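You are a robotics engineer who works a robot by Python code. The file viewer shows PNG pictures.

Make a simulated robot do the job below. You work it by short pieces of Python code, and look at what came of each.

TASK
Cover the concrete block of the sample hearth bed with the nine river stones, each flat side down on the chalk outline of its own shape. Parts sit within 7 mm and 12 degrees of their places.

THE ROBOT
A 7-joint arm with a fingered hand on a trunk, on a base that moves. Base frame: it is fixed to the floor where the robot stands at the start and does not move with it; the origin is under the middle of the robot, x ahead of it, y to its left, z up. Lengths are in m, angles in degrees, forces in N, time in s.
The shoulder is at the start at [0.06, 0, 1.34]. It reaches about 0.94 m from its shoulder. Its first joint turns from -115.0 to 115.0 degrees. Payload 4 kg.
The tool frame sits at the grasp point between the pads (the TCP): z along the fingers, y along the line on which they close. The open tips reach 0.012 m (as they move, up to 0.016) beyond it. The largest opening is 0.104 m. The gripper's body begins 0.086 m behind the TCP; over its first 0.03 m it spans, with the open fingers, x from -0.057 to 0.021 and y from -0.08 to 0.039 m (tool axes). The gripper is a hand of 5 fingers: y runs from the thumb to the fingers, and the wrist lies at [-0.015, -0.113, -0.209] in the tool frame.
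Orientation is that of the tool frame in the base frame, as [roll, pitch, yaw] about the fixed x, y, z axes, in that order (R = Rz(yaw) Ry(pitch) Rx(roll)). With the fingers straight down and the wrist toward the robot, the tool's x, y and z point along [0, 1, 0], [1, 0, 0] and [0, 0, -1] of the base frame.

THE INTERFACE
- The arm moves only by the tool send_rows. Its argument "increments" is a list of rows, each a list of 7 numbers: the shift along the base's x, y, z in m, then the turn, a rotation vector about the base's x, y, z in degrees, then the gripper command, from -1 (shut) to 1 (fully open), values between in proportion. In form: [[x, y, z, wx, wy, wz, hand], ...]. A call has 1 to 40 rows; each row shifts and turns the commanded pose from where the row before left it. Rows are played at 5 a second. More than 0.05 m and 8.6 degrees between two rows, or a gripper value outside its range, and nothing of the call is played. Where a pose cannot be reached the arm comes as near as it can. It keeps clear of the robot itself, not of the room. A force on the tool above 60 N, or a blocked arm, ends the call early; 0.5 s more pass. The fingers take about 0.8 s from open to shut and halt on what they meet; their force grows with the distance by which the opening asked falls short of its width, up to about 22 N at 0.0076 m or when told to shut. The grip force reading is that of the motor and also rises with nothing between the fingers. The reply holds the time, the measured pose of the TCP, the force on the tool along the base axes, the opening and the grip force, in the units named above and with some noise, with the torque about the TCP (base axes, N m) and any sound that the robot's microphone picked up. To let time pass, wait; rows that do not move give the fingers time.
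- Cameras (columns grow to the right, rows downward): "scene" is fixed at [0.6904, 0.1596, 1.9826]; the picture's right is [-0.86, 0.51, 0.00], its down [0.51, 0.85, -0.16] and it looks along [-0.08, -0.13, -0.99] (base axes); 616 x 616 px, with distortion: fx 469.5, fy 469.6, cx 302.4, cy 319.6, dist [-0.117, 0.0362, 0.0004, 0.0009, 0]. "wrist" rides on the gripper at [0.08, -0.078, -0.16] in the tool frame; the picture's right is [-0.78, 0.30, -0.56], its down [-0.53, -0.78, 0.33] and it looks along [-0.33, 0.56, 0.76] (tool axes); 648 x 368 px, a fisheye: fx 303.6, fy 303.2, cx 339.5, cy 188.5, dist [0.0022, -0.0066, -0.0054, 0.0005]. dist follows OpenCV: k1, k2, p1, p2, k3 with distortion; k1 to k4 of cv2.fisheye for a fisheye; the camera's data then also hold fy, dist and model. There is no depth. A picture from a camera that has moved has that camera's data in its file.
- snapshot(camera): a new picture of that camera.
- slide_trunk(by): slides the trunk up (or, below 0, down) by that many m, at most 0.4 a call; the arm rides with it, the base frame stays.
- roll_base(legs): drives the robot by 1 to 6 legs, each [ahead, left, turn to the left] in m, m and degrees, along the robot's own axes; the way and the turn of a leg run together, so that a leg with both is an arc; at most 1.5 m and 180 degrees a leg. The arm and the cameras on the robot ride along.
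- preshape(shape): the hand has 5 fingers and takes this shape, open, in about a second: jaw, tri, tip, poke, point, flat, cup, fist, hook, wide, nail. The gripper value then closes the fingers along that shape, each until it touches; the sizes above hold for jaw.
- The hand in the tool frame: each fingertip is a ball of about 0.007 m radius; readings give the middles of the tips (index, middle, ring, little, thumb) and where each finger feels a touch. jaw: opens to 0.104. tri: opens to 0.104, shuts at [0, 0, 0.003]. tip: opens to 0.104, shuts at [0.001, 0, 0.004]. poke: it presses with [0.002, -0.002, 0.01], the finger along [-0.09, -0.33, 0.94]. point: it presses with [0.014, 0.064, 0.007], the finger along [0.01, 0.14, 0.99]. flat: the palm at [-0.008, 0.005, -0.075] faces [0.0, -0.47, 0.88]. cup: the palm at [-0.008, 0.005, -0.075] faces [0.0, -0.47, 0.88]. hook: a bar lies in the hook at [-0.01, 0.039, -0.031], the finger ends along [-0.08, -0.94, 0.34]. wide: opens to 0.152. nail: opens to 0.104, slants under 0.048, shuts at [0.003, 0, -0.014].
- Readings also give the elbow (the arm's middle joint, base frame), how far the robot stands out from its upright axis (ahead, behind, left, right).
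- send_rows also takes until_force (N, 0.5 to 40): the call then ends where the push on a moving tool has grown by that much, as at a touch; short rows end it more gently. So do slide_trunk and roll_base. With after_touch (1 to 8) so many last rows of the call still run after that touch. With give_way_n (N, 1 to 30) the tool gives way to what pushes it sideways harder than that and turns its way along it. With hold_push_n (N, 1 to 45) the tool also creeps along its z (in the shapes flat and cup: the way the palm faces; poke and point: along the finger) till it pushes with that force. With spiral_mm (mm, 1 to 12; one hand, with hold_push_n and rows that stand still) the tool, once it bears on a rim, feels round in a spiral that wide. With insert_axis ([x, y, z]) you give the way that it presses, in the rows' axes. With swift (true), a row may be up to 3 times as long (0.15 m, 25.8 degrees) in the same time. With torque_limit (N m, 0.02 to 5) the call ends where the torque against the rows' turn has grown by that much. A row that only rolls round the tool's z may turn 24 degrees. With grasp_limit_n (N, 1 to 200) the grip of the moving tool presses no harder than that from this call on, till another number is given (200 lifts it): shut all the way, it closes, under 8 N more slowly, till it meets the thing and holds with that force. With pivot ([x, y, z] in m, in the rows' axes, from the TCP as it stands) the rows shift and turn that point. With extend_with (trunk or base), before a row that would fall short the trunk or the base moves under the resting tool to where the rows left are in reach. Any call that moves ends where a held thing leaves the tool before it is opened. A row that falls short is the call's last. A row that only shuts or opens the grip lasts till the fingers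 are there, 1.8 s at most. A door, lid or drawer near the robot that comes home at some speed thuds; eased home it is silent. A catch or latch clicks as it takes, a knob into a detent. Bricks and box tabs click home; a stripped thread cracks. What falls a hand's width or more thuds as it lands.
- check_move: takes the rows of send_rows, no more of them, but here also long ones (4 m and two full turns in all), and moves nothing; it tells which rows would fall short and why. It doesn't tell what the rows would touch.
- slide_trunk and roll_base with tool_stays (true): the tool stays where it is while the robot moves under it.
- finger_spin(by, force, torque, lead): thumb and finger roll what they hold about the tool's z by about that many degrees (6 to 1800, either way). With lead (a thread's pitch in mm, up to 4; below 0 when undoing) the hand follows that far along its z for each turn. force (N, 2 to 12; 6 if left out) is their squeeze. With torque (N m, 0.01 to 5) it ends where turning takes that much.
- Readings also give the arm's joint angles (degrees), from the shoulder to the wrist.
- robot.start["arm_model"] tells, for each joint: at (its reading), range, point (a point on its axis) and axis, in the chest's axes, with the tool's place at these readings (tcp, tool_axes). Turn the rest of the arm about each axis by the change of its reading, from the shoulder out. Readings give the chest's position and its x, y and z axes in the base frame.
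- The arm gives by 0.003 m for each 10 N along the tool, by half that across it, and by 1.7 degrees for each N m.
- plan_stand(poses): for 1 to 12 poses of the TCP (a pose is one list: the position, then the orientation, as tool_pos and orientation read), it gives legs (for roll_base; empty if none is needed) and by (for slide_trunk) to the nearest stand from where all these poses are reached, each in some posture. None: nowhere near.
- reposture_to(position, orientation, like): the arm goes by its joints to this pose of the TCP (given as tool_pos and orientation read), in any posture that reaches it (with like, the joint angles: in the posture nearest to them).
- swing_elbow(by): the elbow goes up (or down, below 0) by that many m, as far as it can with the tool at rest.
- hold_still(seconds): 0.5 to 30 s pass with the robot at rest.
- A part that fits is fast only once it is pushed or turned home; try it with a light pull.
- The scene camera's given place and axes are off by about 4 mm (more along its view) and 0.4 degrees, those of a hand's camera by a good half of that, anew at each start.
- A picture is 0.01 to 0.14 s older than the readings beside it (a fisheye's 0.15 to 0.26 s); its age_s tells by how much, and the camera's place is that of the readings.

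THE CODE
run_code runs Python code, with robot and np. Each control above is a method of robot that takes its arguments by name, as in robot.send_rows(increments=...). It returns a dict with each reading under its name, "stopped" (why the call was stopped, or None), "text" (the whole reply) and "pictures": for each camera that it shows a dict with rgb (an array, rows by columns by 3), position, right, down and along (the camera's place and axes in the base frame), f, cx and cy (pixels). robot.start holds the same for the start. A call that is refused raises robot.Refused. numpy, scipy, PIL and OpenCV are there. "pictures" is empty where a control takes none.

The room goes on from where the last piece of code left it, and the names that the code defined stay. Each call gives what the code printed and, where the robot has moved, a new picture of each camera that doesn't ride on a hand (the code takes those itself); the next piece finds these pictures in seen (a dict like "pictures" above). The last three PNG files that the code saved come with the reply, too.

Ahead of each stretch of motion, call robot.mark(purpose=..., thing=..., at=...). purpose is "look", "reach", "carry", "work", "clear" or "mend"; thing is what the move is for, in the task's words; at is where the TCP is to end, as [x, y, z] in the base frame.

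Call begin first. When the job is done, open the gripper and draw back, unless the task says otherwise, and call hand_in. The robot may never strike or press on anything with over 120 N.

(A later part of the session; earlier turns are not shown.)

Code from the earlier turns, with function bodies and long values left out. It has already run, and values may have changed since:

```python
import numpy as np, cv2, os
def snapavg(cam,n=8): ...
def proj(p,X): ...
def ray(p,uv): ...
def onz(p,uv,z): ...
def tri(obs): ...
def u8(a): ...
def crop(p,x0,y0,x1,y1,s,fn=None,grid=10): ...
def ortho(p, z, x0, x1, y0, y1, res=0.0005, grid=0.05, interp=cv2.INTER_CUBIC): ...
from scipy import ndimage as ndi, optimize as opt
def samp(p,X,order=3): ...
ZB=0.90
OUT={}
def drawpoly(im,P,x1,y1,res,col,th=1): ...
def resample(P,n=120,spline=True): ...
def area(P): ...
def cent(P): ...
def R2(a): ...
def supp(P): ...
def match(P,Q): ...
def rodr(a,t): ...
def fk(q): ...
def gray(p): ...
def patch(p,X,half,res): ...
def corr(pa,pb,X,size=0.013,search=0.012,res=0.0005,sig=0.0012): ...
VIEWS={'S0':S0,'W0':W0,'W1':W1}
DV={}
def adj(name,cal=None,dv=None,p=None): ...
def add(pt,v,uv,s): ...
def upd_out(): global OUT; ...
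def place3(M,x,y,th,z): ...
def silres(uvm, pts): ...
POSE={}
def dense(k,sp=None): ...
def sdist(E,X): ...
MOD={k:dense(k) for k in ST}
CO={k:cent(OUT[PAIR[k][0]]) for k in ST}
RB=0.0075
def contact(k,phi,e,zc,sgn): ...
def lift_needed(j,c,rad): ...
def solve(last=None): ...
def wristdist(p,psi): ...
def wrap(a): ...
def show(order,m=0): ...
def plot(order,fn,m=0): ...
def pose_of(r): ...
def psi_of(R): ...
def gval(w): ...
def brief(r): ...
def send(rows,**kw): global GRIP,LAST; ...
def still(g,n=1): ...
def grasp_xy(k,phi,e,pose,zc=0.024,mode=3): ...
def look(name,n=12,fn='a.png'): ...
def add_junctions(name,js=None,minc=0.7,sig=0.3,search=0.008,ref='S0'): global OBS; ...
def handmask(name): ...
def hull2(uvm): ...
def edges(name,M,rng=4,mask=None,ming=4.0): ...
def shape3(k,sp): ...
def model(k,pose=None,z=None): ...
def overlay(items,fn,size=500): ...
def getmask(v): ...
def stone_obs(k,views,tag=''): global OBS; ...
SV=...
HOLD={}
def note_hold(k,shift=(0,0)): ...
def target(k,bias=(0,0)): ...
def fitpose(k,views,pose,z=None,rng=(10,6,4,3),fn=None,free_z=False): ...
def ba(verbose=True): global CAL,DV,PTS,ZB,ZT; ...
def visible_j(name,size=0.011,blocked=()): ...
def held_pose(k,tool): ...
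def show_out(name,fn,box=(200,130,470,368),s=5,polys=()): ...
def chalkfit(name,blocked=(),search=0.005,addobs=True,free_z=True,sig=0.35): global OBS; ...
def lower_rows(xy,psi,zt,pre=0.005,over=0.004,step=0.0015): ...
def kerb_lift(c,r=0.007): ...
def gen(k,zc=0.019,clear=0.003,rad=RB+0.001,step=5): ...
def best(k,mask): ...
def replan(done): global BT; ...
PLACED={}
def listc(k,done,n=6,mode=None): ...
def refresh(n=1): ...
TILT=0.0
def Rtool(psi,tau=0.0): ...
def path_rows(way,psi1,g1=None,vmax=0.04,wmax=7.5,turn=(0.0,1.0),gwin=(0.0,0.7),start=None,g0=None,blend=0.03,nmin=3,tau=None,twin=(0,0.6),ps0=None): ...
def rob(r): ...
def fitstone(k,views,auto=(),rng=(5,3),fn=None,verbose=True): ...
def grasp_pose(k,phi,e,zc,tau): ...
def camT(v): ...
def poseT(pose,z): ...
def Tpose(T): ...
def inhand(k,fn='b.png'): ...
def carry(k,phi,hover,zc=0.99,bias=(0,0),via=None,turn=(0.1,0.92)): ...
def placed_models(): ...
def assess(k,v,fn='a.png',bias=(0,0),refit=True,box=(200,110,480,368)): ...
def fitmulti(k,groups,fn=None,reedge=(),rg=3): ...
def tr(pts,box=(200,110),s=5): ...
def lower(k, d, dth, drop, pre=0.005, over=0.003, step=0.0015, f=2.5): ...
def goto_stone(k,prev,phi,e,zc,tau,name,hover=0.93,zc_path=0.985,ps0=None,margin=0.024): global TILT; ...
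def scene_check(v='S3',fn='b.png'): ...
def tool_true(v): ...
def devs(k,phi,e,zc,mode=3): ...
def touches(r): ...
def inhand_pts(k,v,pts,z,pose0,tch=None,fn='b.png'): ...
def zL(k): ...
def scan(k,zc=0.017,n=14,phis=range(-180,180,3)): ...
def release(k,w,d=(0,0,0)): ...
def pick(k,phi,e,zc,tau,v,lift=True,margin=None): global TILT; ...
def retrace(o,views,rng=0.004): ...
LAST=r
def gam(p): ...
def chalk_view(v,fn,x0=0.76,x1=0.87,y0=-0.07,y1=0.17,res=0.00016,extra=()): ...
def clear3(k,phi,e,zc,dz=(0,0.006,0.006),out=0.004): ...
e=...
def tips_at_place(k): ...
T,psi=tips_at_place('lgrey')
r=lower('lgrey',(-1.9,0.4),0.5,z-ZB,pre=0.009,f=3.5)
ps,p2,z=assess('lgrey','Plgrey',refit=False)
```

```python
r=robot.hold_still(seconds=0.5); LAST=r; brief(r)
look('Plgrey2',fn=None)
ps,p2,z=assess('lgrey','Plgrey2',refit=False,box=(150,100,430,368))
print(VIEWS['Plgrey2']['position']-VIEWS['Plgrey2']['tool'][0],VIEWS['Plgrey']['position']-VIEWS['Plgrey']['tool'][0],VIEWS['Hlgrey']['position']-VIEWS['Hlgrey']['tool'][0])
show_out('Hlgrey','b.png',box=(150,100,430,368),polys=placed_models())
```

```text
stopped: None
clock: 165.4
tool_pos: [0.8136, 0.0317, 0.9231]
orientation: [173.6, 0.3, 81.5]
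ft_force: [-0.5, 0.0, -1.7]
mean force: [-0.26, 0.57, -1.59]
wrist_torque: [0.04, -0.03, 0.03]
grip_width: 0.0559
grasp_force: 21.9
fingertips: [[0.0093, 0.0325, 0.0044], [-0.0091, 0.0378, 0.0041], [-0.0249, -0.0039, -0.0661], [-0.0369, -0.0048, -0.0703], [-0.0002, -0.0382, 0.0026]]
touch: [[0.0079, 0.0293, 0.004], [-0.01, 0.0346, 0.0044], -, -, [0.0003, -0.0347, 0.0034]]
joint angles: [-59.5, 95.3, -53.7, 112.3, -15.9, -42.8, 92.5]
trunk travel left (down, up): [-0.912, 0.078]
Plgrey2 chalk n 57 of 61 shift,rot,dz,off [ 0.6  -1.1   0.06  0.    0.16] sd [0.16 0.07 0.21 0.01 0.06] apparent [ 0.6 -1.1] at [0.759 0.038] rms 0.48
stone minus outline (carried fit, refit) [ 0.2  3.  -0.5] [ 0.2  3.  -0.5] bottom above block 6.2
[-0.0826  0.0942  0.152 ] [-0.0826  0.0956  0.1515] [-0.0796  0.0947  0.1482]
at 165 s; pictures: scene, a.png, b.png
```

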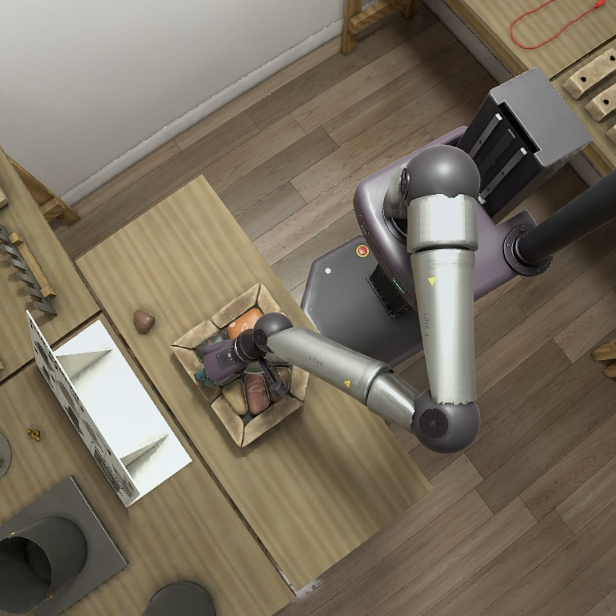

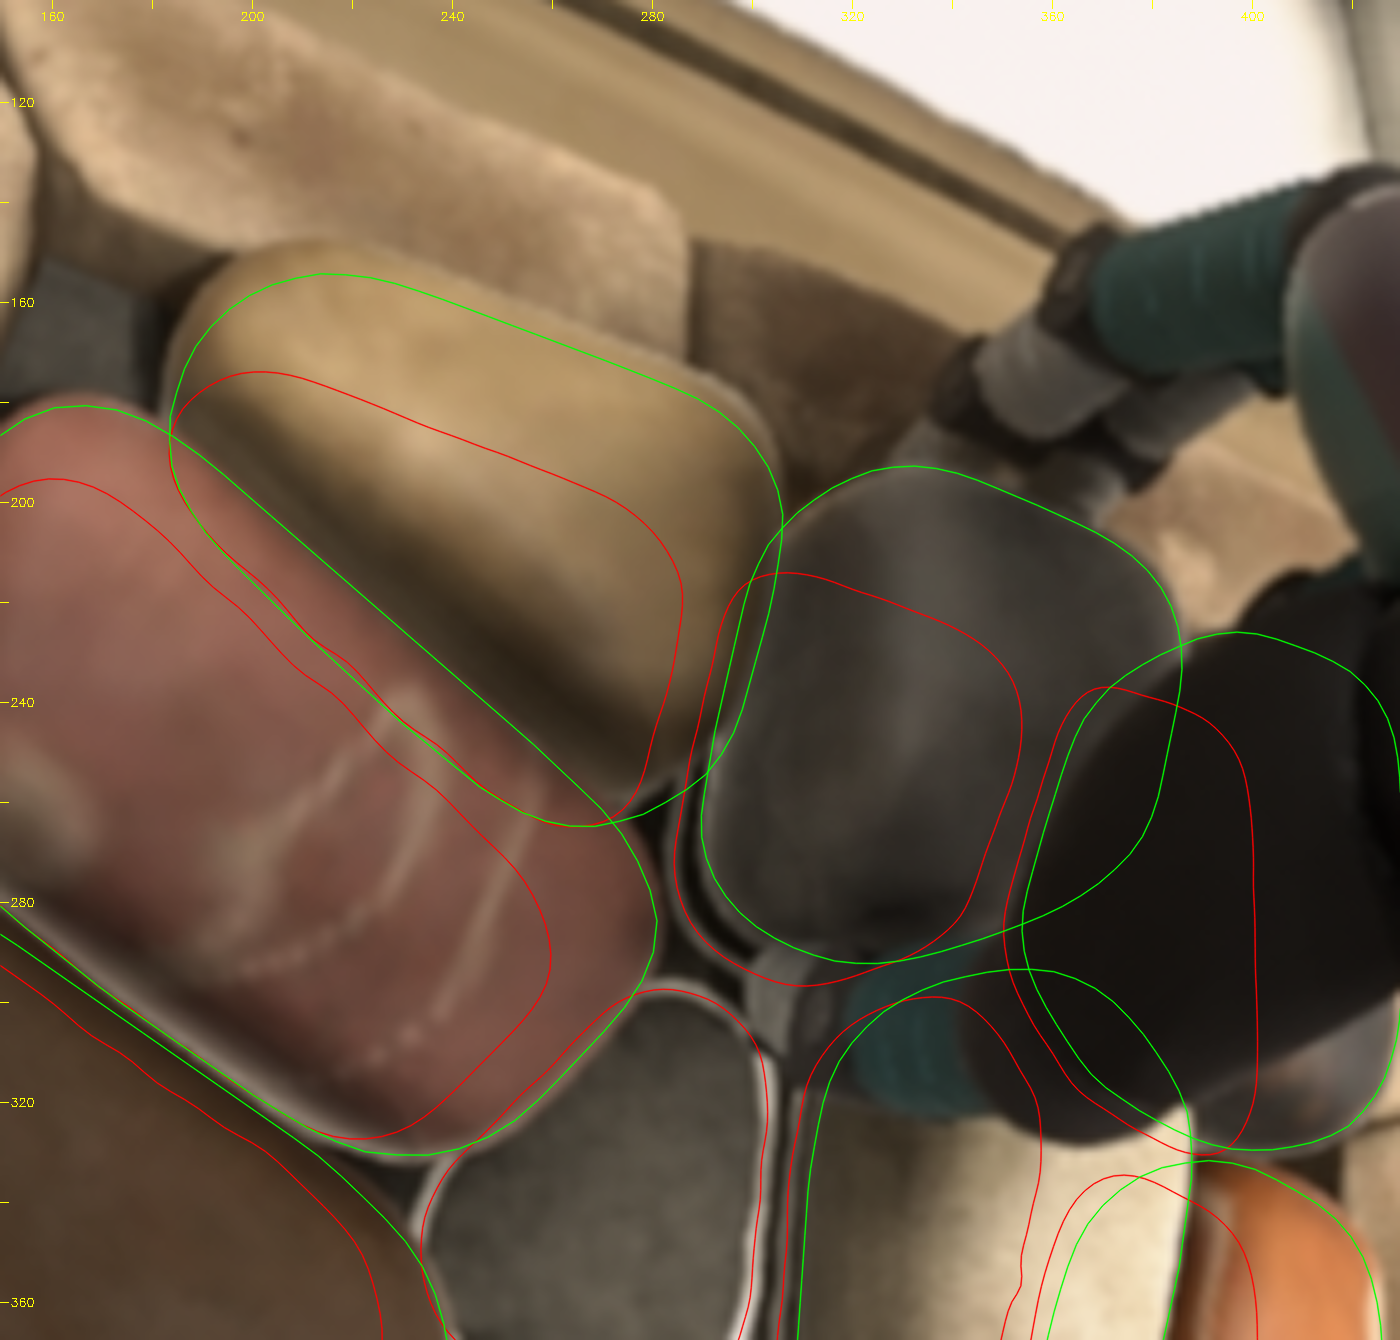

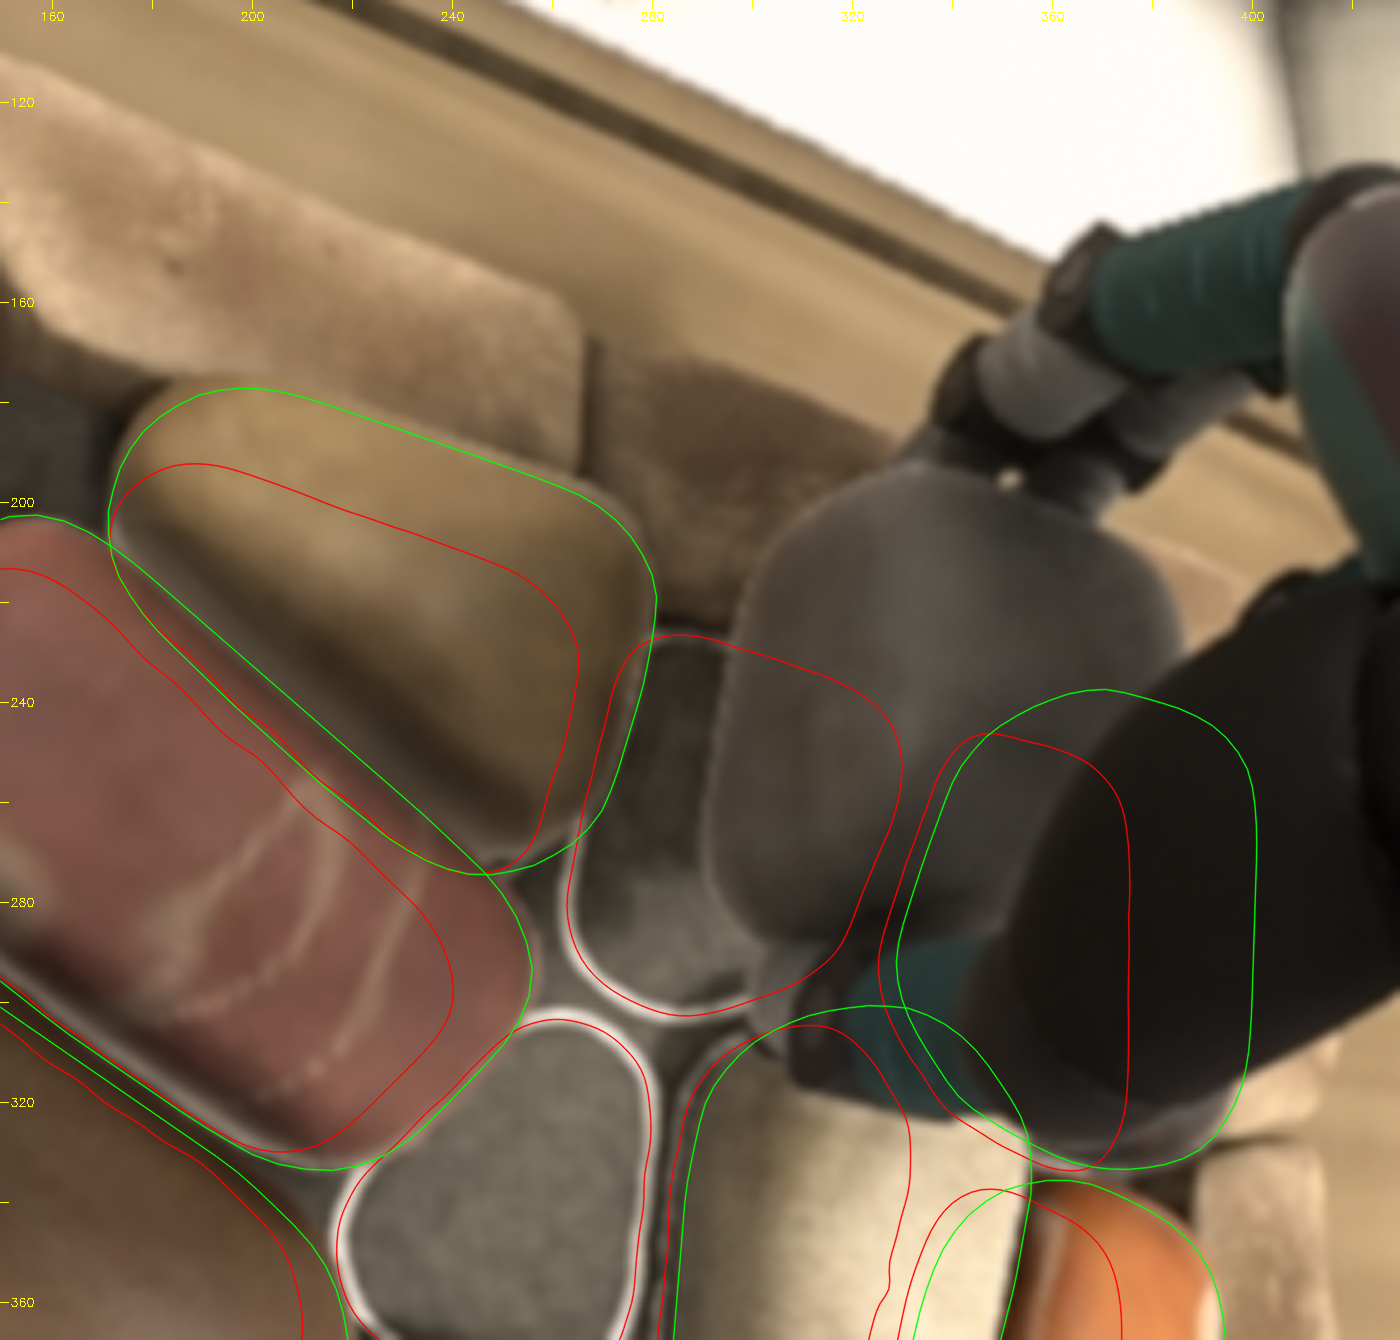

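```python
r=release('lgrey',0.072,(-0.0005,-0.0021,-0.0006))
look('Rl',fn=None)
DV.pop('Rl',None)
show_out('Rl','a.png',box=(150,100,430,368),polys=placed_models())
def lift_scan(k,zc,mode,clear=0.0025,rad=0.0078,n=8):
    L=[]; o3=np.r_[CO[k],0]
    for phi in range(-180,180,4):
        for e in np.arange(-0.006,0.0061,0.001):
            d=devs(k,phi,e,zc,mode); m=np.mean(d[1:])
            if abs(d[0])>12 or abs(m)>12 or max(map(abs,d))>30: continue
            cs=[contact(k,phi,e,zc,-1)]+[contact(k,phi,e+o,zc,1) for o in ((-0.009,0.009) if mode==3 else (0,))]
            lf=[max(lift_needed(j,c[0]+o3+c[2]*clear,rad) for j in PLACED) for c in cs]
            q=max(lf)*1e3/3+(d[0]/8)**2+(m/8)**2+(max(map(abs,d))/28)**4+(e/0.005)**2*0.4
            L.append((round(float(q),2),phi,round(wrap(phi+POSE[k][2])),round(e*1e3),round((cs[0][3]+max(c[3] for c in cs[1:])-2*RB)*1e3),d,np.round(np.array(lf)*1e3,1).tolist()))
    L.sort(); seen=[]
    for l in L:
        if all(abs(wrap(l[1]-s))>10 for s in seen): seen.append(l[1]); print('mode',mode,'q,phi,pick,e,w,dev,lift',l)
        if len(seen)>=n: break
lift_scan('small',0.018,3); lift_scan('small',0.018,2)
```

```text
stopped: None
clock: 167.0
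tool_pos: [0.8121, 0.0281, 0.925]
orientation: [173.6, 0.3, 81.5]
ft_force: [0.3, 0.0, 0.4]
wrist_torque: [-0.02, 0.0, -0.07]
grip_width: 0.0752
grasp_force: 0.1
fingertips: [[0.0089, 0.0427, 0.004], [-0.0084, 0.0437, 0.0039], [-0.025, -0.0069, -0.0559], [-0.0361, -0.0086, -0.0625], [0.0001, -0.0455, 0.0033]]
touch: [-, [-0.0112, 0.0447, 0.0124], -, -, -]
joint angles: [-59.2, 95.5, -53.7, 112.4, -15.8, -43.1, 92.3]
joints allow a turn about the tool's z of: [200.0, -30.0]
trunk travel left (down, up): [-0.912, 0.078]
mode 3 q,phi,pick,e,w,dev,lift (8.48, 56, -7, 4, 42, [-1, -2, -5], [19.1, 24.0, 23.9])
mode 3 q,phi,pick,e,w,dev,lift (9.05, -92, -155, -6, 41, [7, 9, -6], [19.3, 22.1, 23.0])
mode 3 q,phi,pick,e,w,dev,lift (9.13, -120, 177, -5, 39, [1, 25, -24], [24.2, 19.6, 22.8])
mode 3 q,phi,pick,e,w,dev,lift (9.42, 68, 5, 6, 41, [-7, 10, -10], [21.6, 24.2, 20.9])
mode 3 q,phi,pick,e,w,dev,lift (9.51, 80, 17, 6, 41, [-5, 21, -14], [23.0, 24.1, 20.9])
mode 3 q,phi,pick,e,w,dev,lift (9.54, 96, 33, 6, 41, [3, 25, -18], [23.1, 22.4, 24.0])
mode 3 q,phi,pick,e,w,dev,lift (9.76, -80, -143, -4, 44, [7, 10, 6], [21.3, 23.2, 22.7])
mode 3 q,phi,pick,e,w,dev,lift (9.98, -104, -167, -6, 41, [9, 21, -17], [23.3, 19.2, 23.1])
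mode 2 q,phi,pick,e,w,dev,lift (8.4, -124, 173, -4, 41, [-2, -1], [24.2, 19.1])
mode 2 q,phi,pick,e,w,dev,lift (8.4, 56, -7, 4, 41, [-1, -2], [19.1, 24.2])
mode 2 q,phi,pick,e,w,dev,lift (8.56, -84, -147, -6, 42, [3, 3], [21.1, 23.1])
mode 2 q,phi,pick,e,w,dev,lift (8.56, 96, 33, 6, 42, [3, 3], [23.1, 21.1])
mode 2 q,phi,pick,e,w,dev,lift (9.22, -168, 129, 5, 51, [-6, 0], [24.3, 24.8])
mode 2 q,phi,pick,e,w,dev,lift (9.22, 12, -51, -5, 51, [0, -6], [24.8, 24.3])
mode 2 q,phi,pick,e,w,dev,lift (9.64, -100, -163, -6, 42, [8, -5], [22.3, 23.0])
mode 2 q,phi,pick,e,w,dev,lift (9.64, 80, 17, 6, 42, [-5, 8], [23.0, 22.3])
at 167 s; pictures: scene, a.png
```

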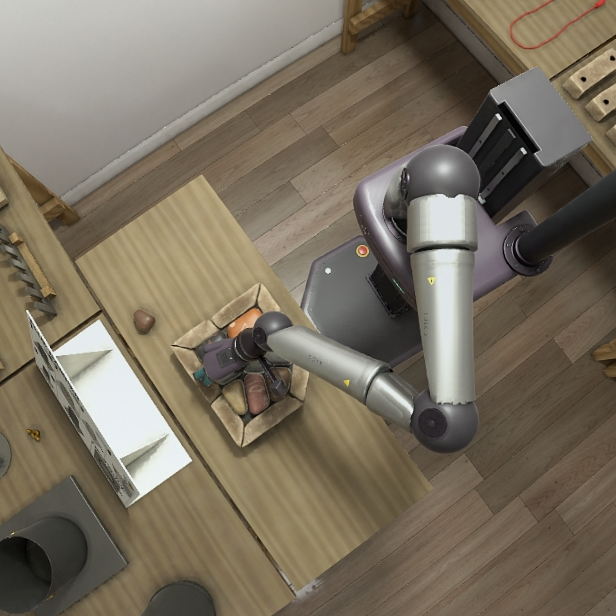

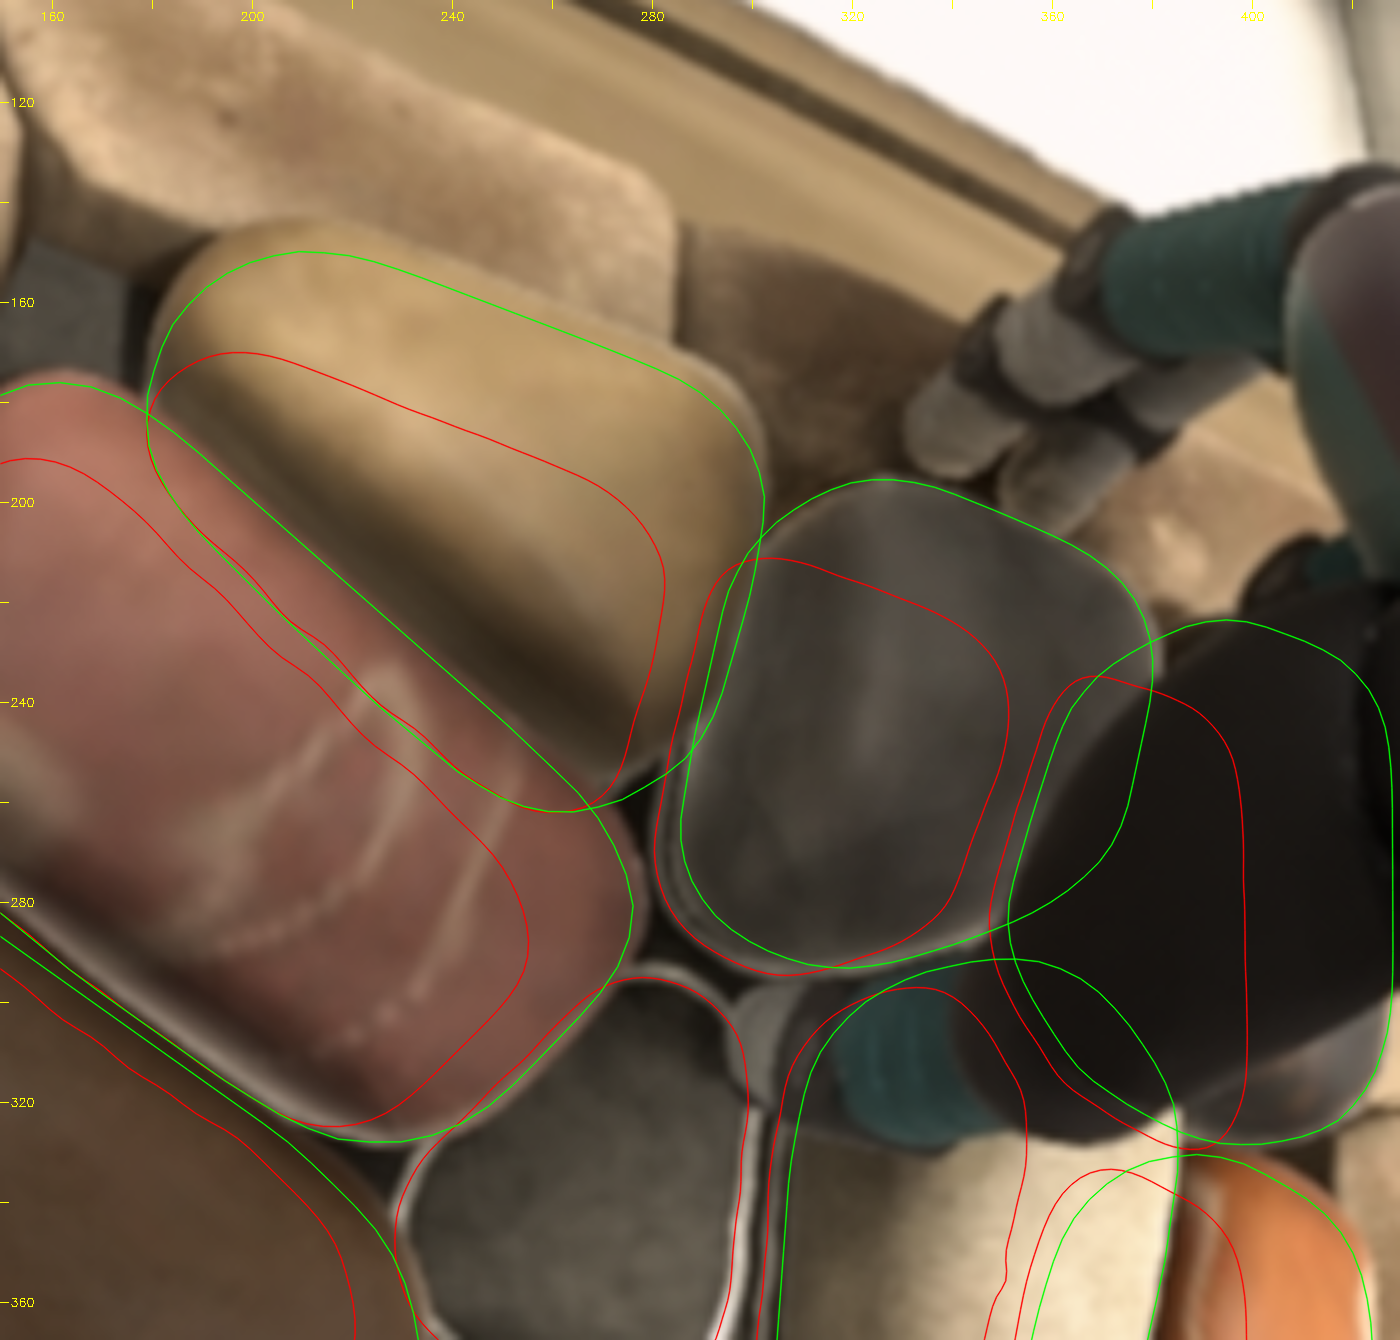

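```python
r=goto_stone('small','lgrey',56,0.004,0.0185,-5,'W11',hover=0.932,zc_path=0.99)
VIEWS['S3']=snapavg('scene',8); scene_check()
```

```text
12 psi -6.9 every row is in reach
stopped: None
clock: 169.7
tool_pos: [0.9266, -0.1817, 0.9311]
orientation: [175.3, 0.0, 83.2]
ft_force: [1.3, 0.1, -0.1]
wrist_torque: [0.01, 0.03, 0.01]
grip_width: 0.0673
grasp_force: 0.0
fingertips: [[0.0089, 0.0409, 0.0038], [-0.0089, 0.0397, 0.0036], [-0.0251, -0.0073, -0.0552], [-0.0361, -0.0086, -0.0625], [0.0002, -0.0411, 0.0037]]
joint angles: [-18.7, 97.8, -64.0, 83.6, -36.3, -51.8, 91.5]
joints allow a turn about the tool's z of: [150.0, -110.0]
trunk travel left (down, up): [-0.92, 0.07]
at 170 s; pictures: scene, a.png, b.png
```

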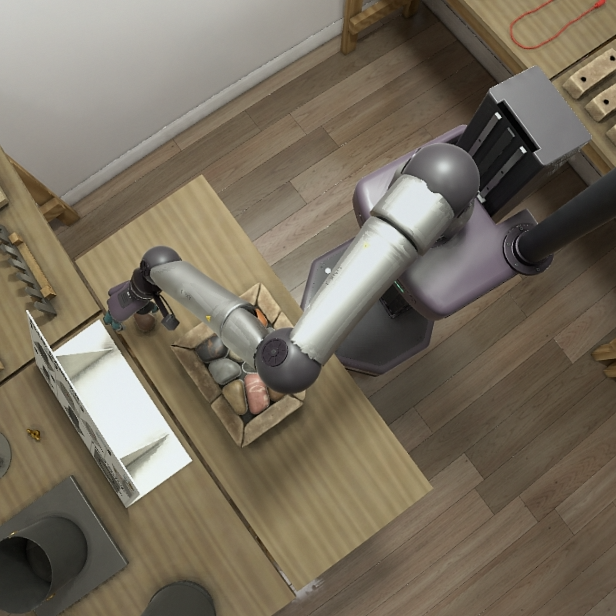

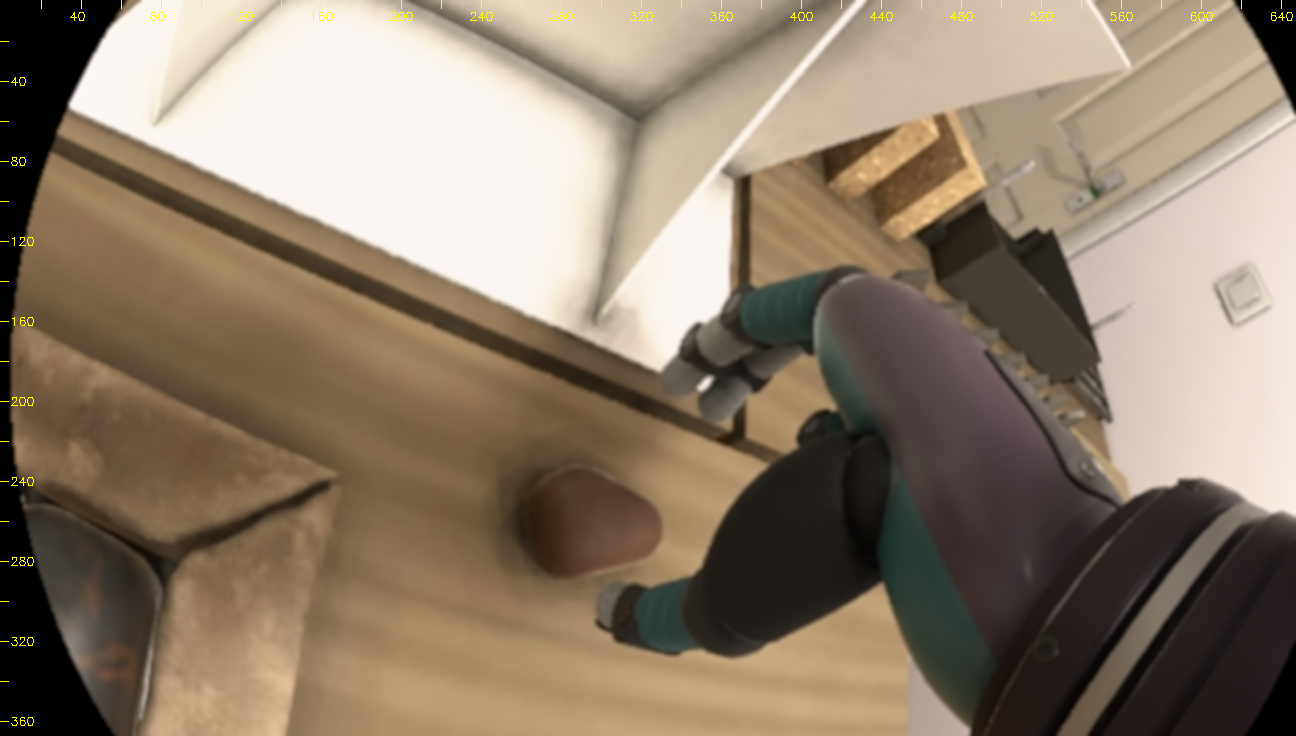

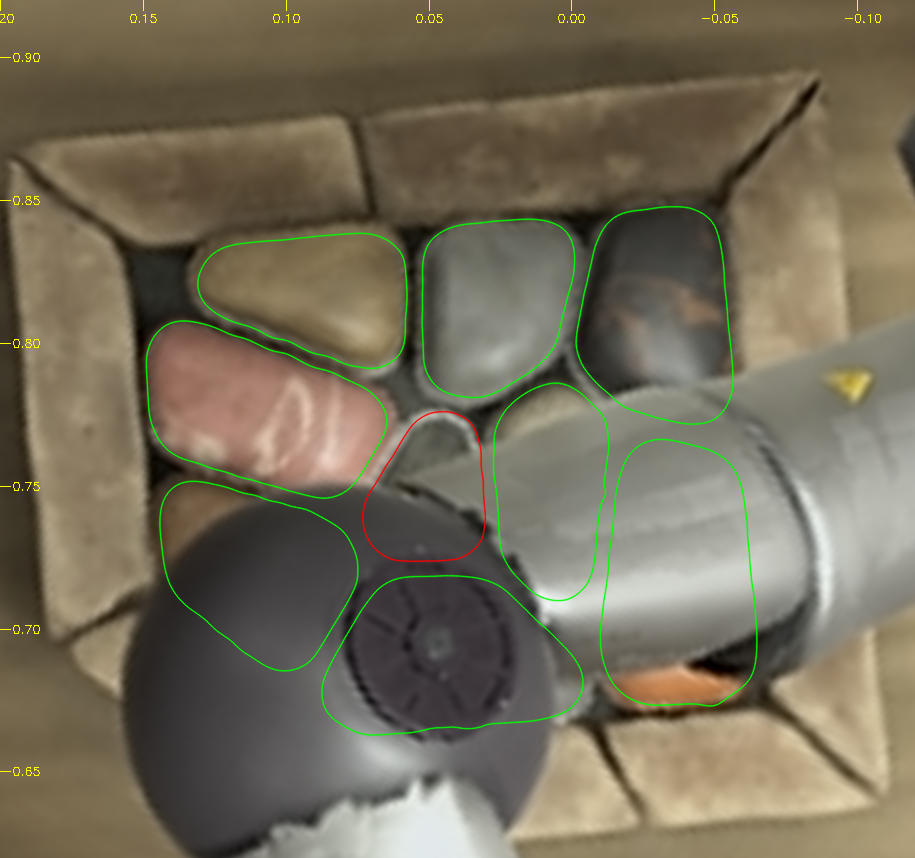

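```python
SV['small']=SV['small']+['W11']; fitstone('small',SV['small'],auto=['W11'],rng=(5,3))
MOD['small']=dense('small')
pose,z_,E=fitpose('small',['W11'],POSE['small'],rng=(4,3),fn='b.png'); print(pose,POSE['small'])
POSE['small']=np.r_[pose[:2],(pose[2]+POSE['small'][2])/2]
for phi in (50,53,56,59): print(phi,[(e,devs('small',phi,e*1e-3,0.0185)) for e in (2,3,4,5,6)])
```

```text
small [ 930.61 -187.51  -62.74   36.21   14.93    2.9     0.07   -0.27   -0.58    1.7 ] rms 0.56
small pose [  0.9313  -0.1871 -61.2132] z 0.8486 rms 0.5
[  0.93125958  -0.18705271 -61.21323113] [  0.93060854  -0.18751426 -62.74329579]
50 [(2, [-2, -8, -9]), (3, [0, -8, -9]), (4, [3, -8, -9]), (5, [6, -8, -10]), (6, [9, -8, -10])]
53 [(2, [-6, -5, -6]), (3, [-1, -5, -6]), (4, [2, -5, -7]), (5, [4, -5, -7]), (6, [7, -5, -9])]
56 [(2, [-11, -2, -3]), (3, [-7, -2, -4]), (4, [-1, -2, -5]), (5, [3, -2, -7]), (6, [5, -2, -9])]
59 [(2, [-12, 1, -1]), (3, [-9, 1, -2]), (4, [-7, 1, -4]), (5, [-2, 1, -7]), (6, [4, 1, -11])]
at 170 s; pictures: b.png
```

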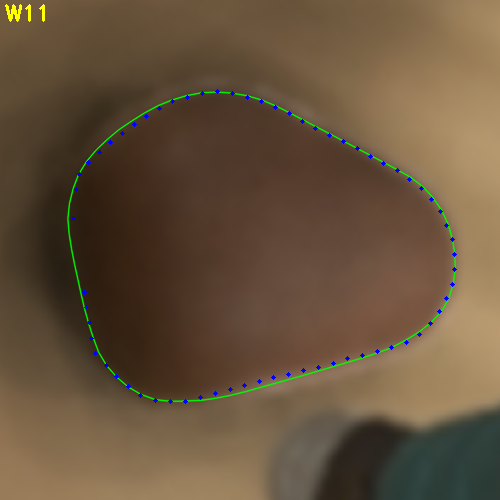

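```python
r=pick('small',55,0.004,0.0192,-5,'W11')
```

```text
grasp [ 0.9283 -0.1827  0.8713] -7.0 0.0419
stopped: None
clock: 173.2
tool_pos: [0.9284, -0.1825, 0.8731]
orientation: [175.3, 0.0, 83.1]
ft_force: [-0.1, 0.5, 0.8]
mean force: [0.07, 0.0, 0.2]
wrist_torque: [-0.04, 0.01, 0.02]
grip_width: 0.036
grasp_force: 22.1
fingertips: [[0.0091, 0.0227, 0.0037], [-0.009, 0.0238, 0.0047], [-0.0243, -0.007, -0.0576], [-0.0364, -0.0079, -0.0651], [0.0, -0.0291, 0.0036]]
touch: [[0.0066, 0.0189, 0.004], [-0.0083, 0.0199, 0.003], -, -, [0.0005, -0.0233, 0.0036]]
joint angles: [-16.4, 104.2, -61.5, 76.6, -30.5, -48.1, 89.0]
joints allow a turn about the tool's z of: [140.0, -100.0]
trunk travel left (down, up): [-0.915, 0.075]
stopped: None
clock: 174.5
tool_pos: [0.9285, -0.1827, 0.8889]
orientation: [175.4, 0.0, 83.2]
ft_force: [0.0, -0.6, -1.4]
mean force: [-0.16, 0.07, -1.06]
wrist_torque: [0.01, 0.0, 0.02]
grip_width: 0.0328
grasp_force: 22.5
fingertips: [[0.0091, 0.0227, 0.0037], [-0.009, 0.0238, 0.0047], [-0.0248, -0.0052, -0.065], [-0.0376, -0.0048, -0.0708], [0.0, -0.0291, 0.0036]]
touch: [[0.0087, 0.0189, 0.0039], [-0.0093, 0.0198, 0.004], -, -, [0.0, -0.0232, 0.0037]]
joint angles: [-16.9, 102.4, -61.7, 78.5, -32.0, -48.9, 89.3]
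joints allow a turn about the tool's z of: [140.0, -100.0]
trunk travel left (down, up): [-0.915, 0.075]
at 175 s; pictures: scene, a.png
```

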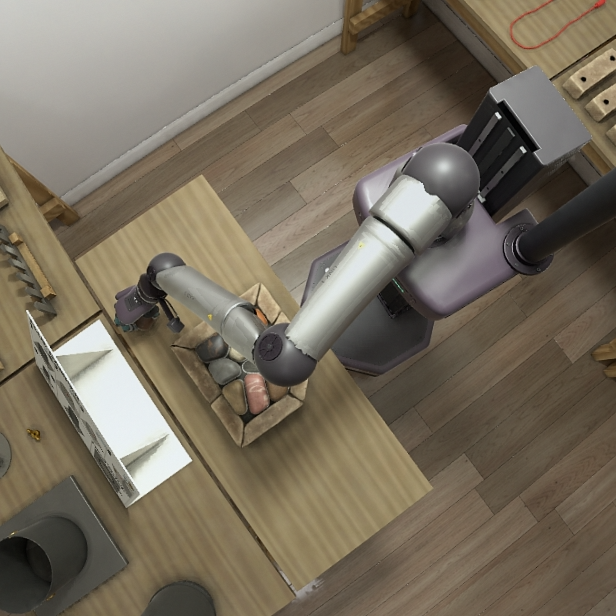

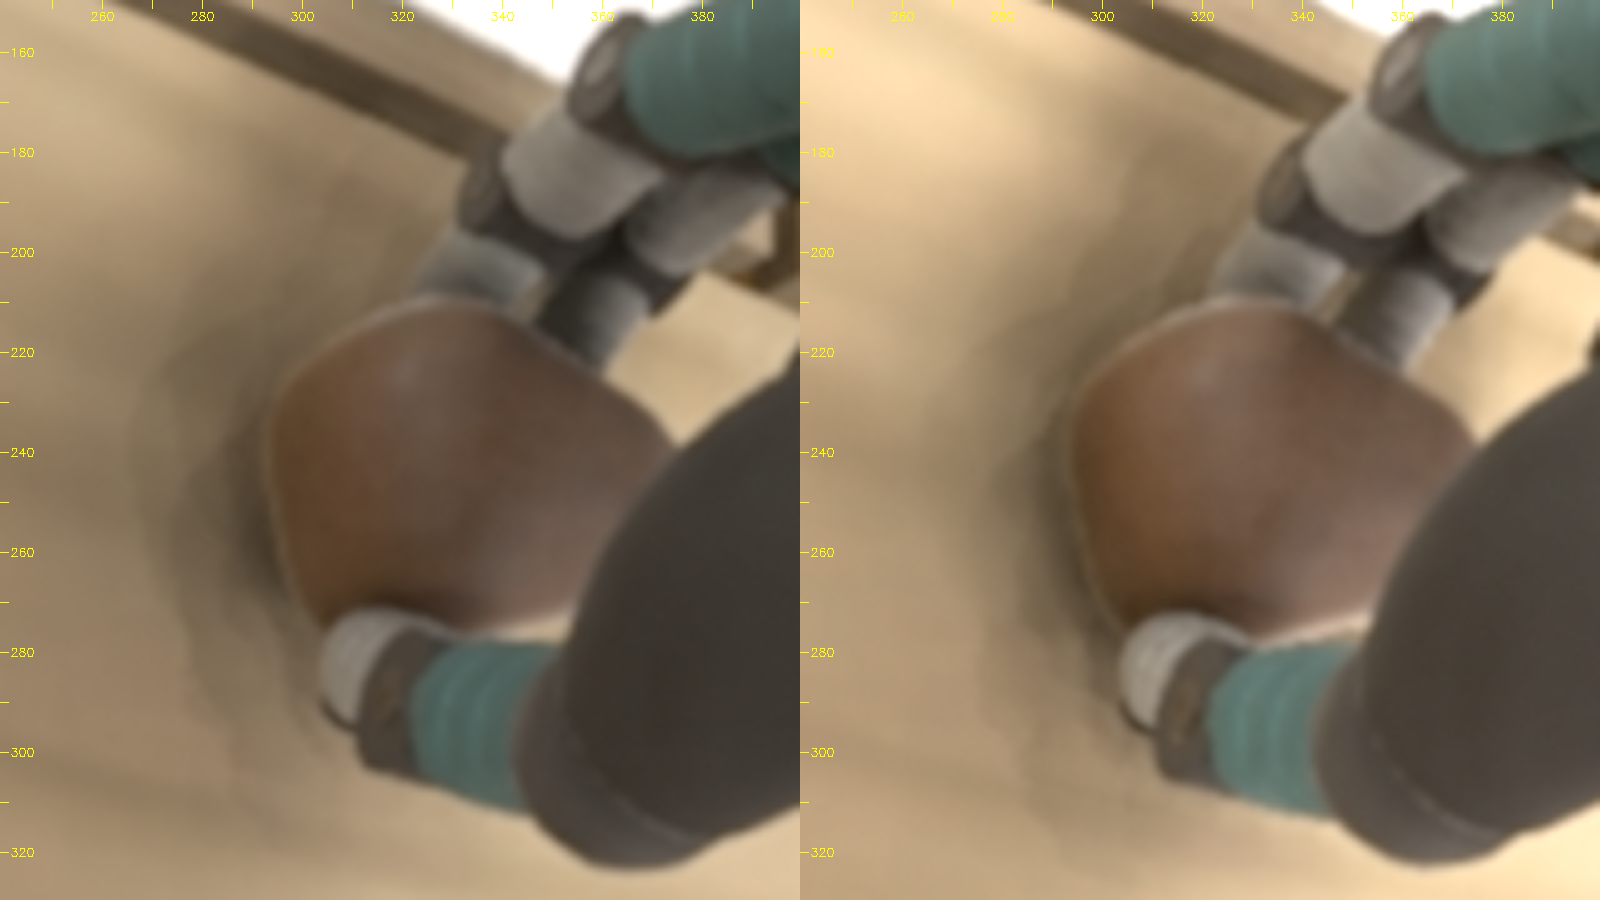

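```python
e=tr([(440,294),(390,305),(340,333),(295,372),(268,420),(262,470),(270,530),(285,585),(312,628),(490,303),(540,333),(600,372),(650,407),(673,438),(565,612),(520,625),(480,634)],(240,150))
p,zz=inhand_pts('small','Lsmall',e,VIEWS['Lsmall']['tool'][0][2]-0.0248,POSE['small'],touches(LAST))
del SV['small']
r=carry('small',55,0.042,zc=1.0,turn=(0.2,0.85))
if r and not r['stopped']: ps,p2,z=assess('small','Hsmall',refit=False,box=(170,90,450,368))
```

```text
small [  0.9288  -0.1862 -64.6724] 0.8637 sd [0.3 0.4 0.9 0.6 0.2] grow 0.7 rms 0.93 touch res [1.8 2.4 1. ] {'off': array([ 0.0007, -0.0035]), 'dth': np.float64(-57.8724), 'h': np.float64(0.0252)}
17 every row is in reach
stopped: None
clock: 178.4
tool_pos: [0.7443, 0.052, 0.965]
orientation: [174.5, 0.1, 147.6]
ft_force: [0.3, 0.6, -1.6]
wrist_torque: [-0.02, 0.04, 0.03]
grip_width: 0.0319
grasp_force: 22.5
fingertips: [[0.0095, 0.0226, 0.0043], [-0.0075, 0.0242, 0.0041], [-0.0248, -0.0052, -0.065], [-0.0376, -0.0048, -0.0708], [-0.0011, -0.0286, 0.0022]]
touch: [[0.0082, 0.0181, 0.0038], [-0.0086, 0.0193, 0.0037], -, -, [0.0007, -0.0241, 0.0047]]
joint angles: [-44.4, 94.9, -62.7, 114.4, -42.9, -98.0, 43.5]
joints allow a turn about the tool's z of: [280.0, -110.0]
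trunk travel left (down, up): [-0.915, 0.075]
too little chalk 20
stone minus outline (carried fit, refit) [ 1.2  1.3 -0.2] [ 1.2  1.3 -0.2] bottom above block 42.6
at 178 s; pictures: scene, b.png, a.png
```

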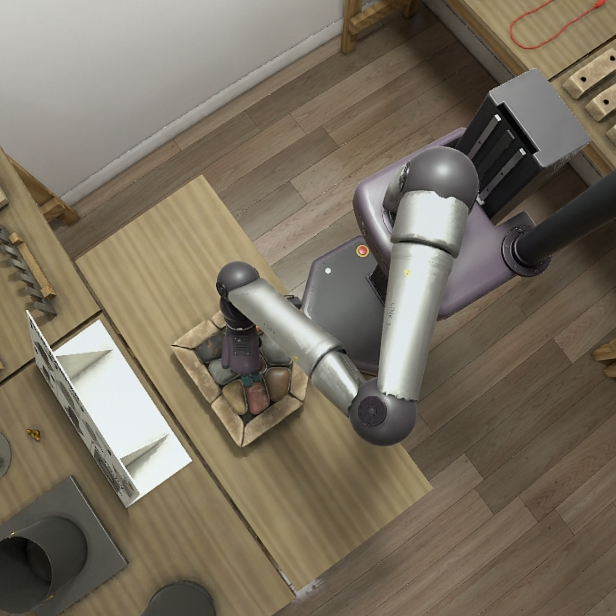

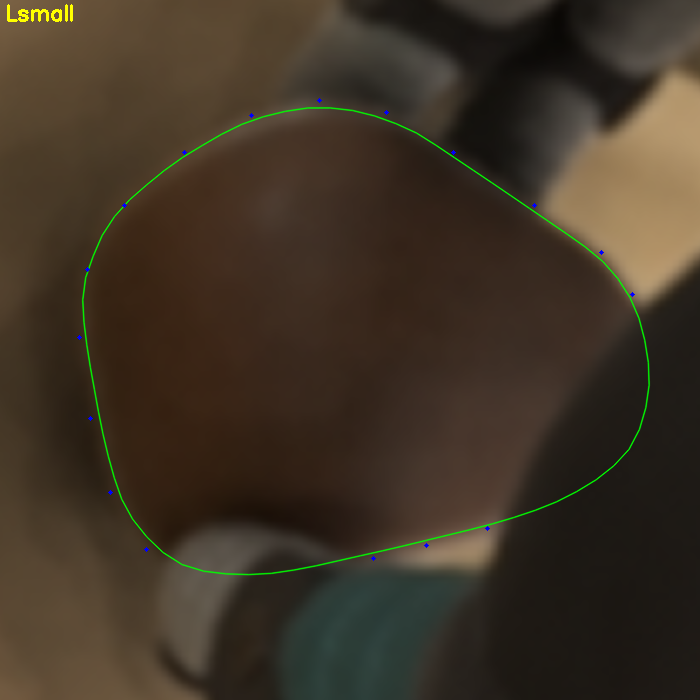

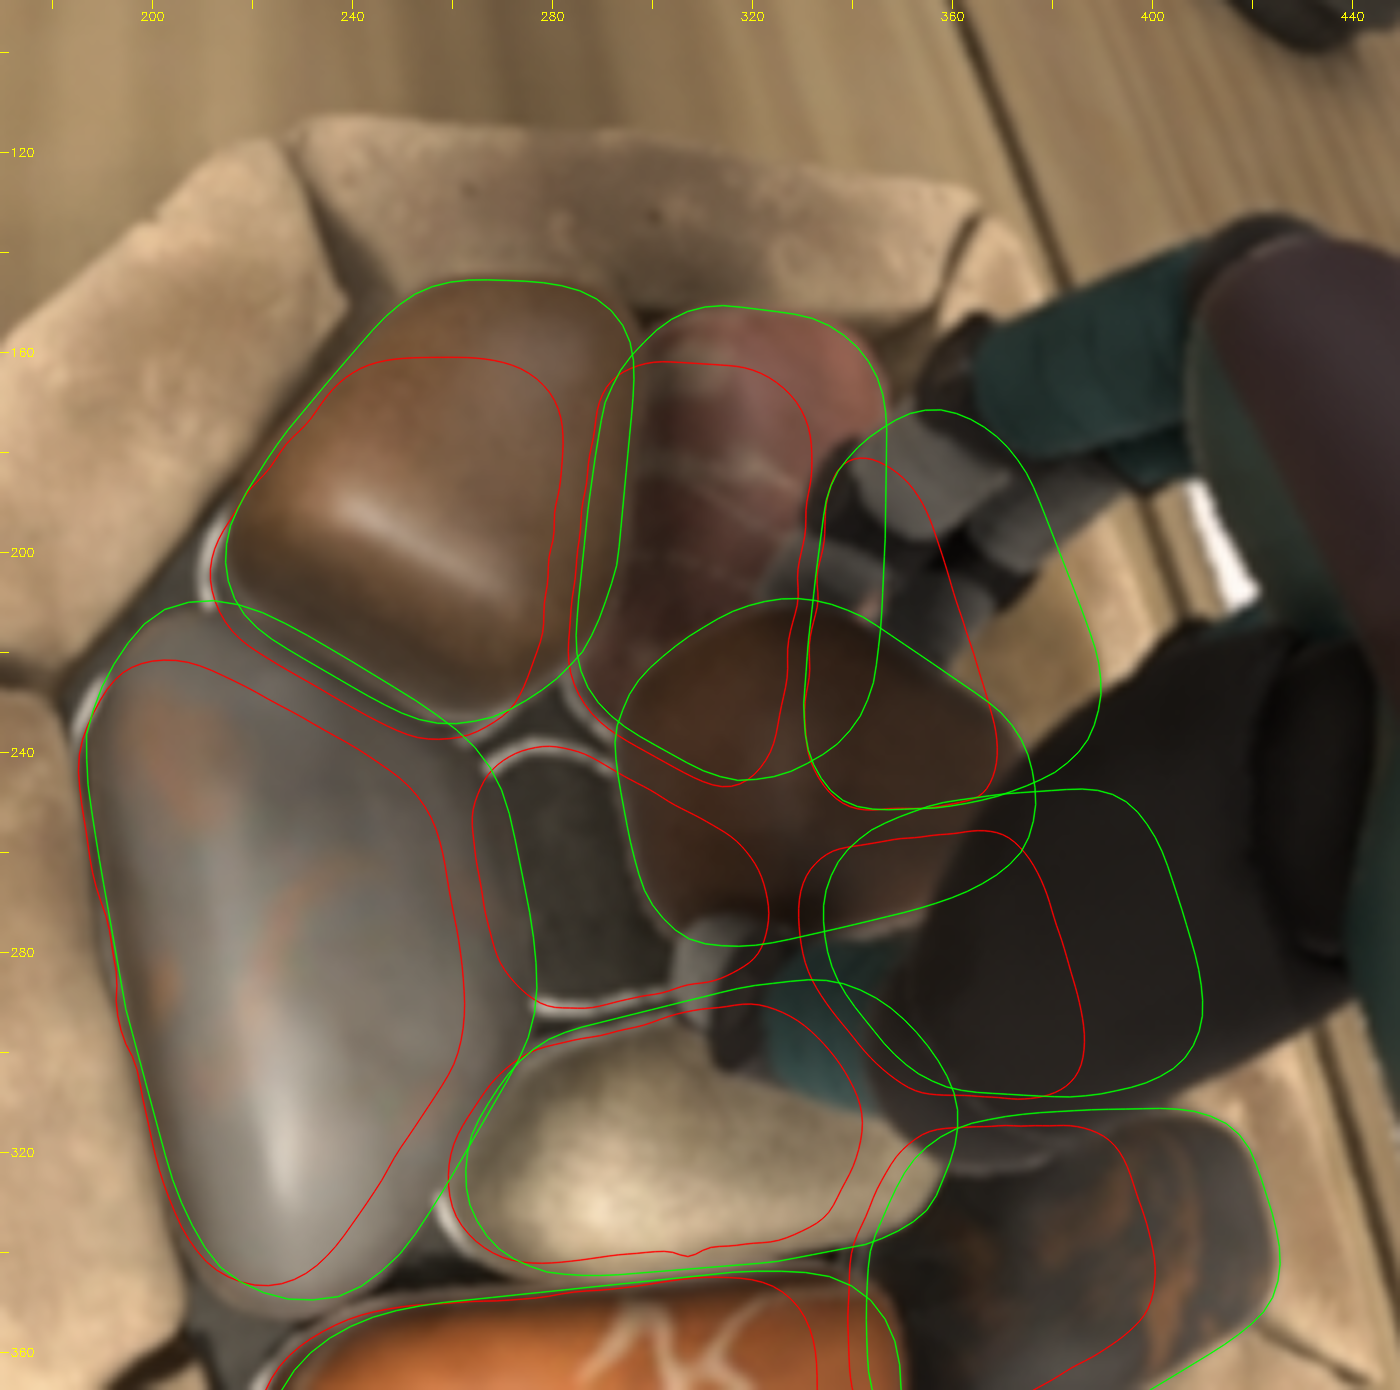

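```python
SPOT,_=tri([(adj('S0'),np.array([271.8,414.7])),(adj('P1'),np.array([238.5,233])),(adj('H2'),np.array([226,244]))]); print(SPOT,_)
def locate(v,pts,spot=None,zprior=0.0):
    DV.pop(v,None); c0=adj(v)
    OD={o:resample(P,600,False) for o,P in OUT.items()}
    def f(x):
        d=(x-100)*np.r_[[1e-3]*3,[np.radians(1)]*3]; c=adj(v,dv={v:d}); r=[]
        for o,q in pts.items():
            X=onz(c,q,ZB)[:,:2]; r.append((silres(OUT[o]*1e3,X*1e3)-0.25)/0.4)
        if spot is not None: r.append((proj(c,SPOT)-spot)/0.8)
        return np.r_[np.concatenate(r),(x[:2]-100)/1.5,(x[2]-100-zprior)/1.0,(x[3:]-100)/0.12]
    s=opt.least_squares(f,np.full(6,100.),diff_step=1e-4); DV[v]=(s.x-100)*np.r_[[1e-3]*3,[np.radians(1)]*3]
    print(v,(s.x-100).round(2),'sd',np.sqrt(np.diag(np.linalg.inv(s.jac.T@s.jac))).round(2),'res',s.fun.round(1))
    ps,z=Tpose(camT(v)@HOLD['small']['Tcs']); print('stone minus outline',((ps-[*CO['small'],0])*[1e3,1e3,1]).round(1),'bottom',round((z-ZB)*1e3,1)); return ps,z
B=(170,90)
pts={'E':tr([(500,760),(545,743),(600,760),(545,1005),(600,1008),(660,995)],B),'H':tr([(215,530),(205,570),(208,600),(475,738)],B),'I':tr([(95,690),(80,725)],B),'F':tr([(443,1205),(455,1235)],B),'D':tr([(568,690),(585,720)],B)}
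ps,z=locate('Hsmall',pts,tr([(655,215)],B)[0],zprior=-1.0)
# true places of the neighbours in this view
NB={}
for j in ['grey','brown','cream']:
    others=[model(i,PLACED[i],ZB) for i in PLACED if i!=j]
    NB[j]=fitpose(j,['Hsmall'],PLACED[j],z=ZB,rng=(2.5,2))[0]; print(j,((NB[j]-PLACED[j])*[1e3,1e3,1]).round(1))
show_out('Hsmall','a.png',box=(170,90,450,368),polys=[model('small',ps,z)]+placed_models())
E=MOD['small'][1]
for j in ['pink','brown','grey','cream','lgrey']:
    print(j,'gap mm',round(float(sdist(E,model(j,PLACED[j],0)-[*CO['small'],0]).min())*1e3,1))
```

```text
[0.76945085 0.16857406 0.91323753] [array([ 0.1, -0.2]), array([-0. , -0.3]), array([-0.2, -0.3])]
Hsmall [ 1.12  0.4  -0.75 -0.05 -0.03  0.03] sd [0.47 0.5  0.6  0.11 0.11 0.1 ] res [-0.8  0.9  1.3 -1.8 -0.1 -0.2 -0.  -1.1 -0.4  2.2  0.6 -0.5  0.2  1.2  1.3  2.4 -1.1  2.8  0.7  0.3  0.3 -0.4 -0.2  0.3]
stone minus outline [ 2.4  1.6 -0.1] bottom 41.9
grey pose [0.689  0.0438 1.0947] z 0.8992 rms 1.16
grey [0.  0.1 1.1]
brown pose [ 0.7219  0.111  -1.802 ] z 0.8992 rms 0.61
brown [ 1.2  0.8 -1.8]
cream pose [0.7479 0.0074 2.9134] z 0.8992 rms 0.83
cream [-1.1 -0.1  2.9]
pink gap mm 4.0
brown gap mm 6.1
grey gap mm 4.5
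cream gap mm 2.7
lgrey gap mm 5.3
at 178 s; pictures: a.png
```

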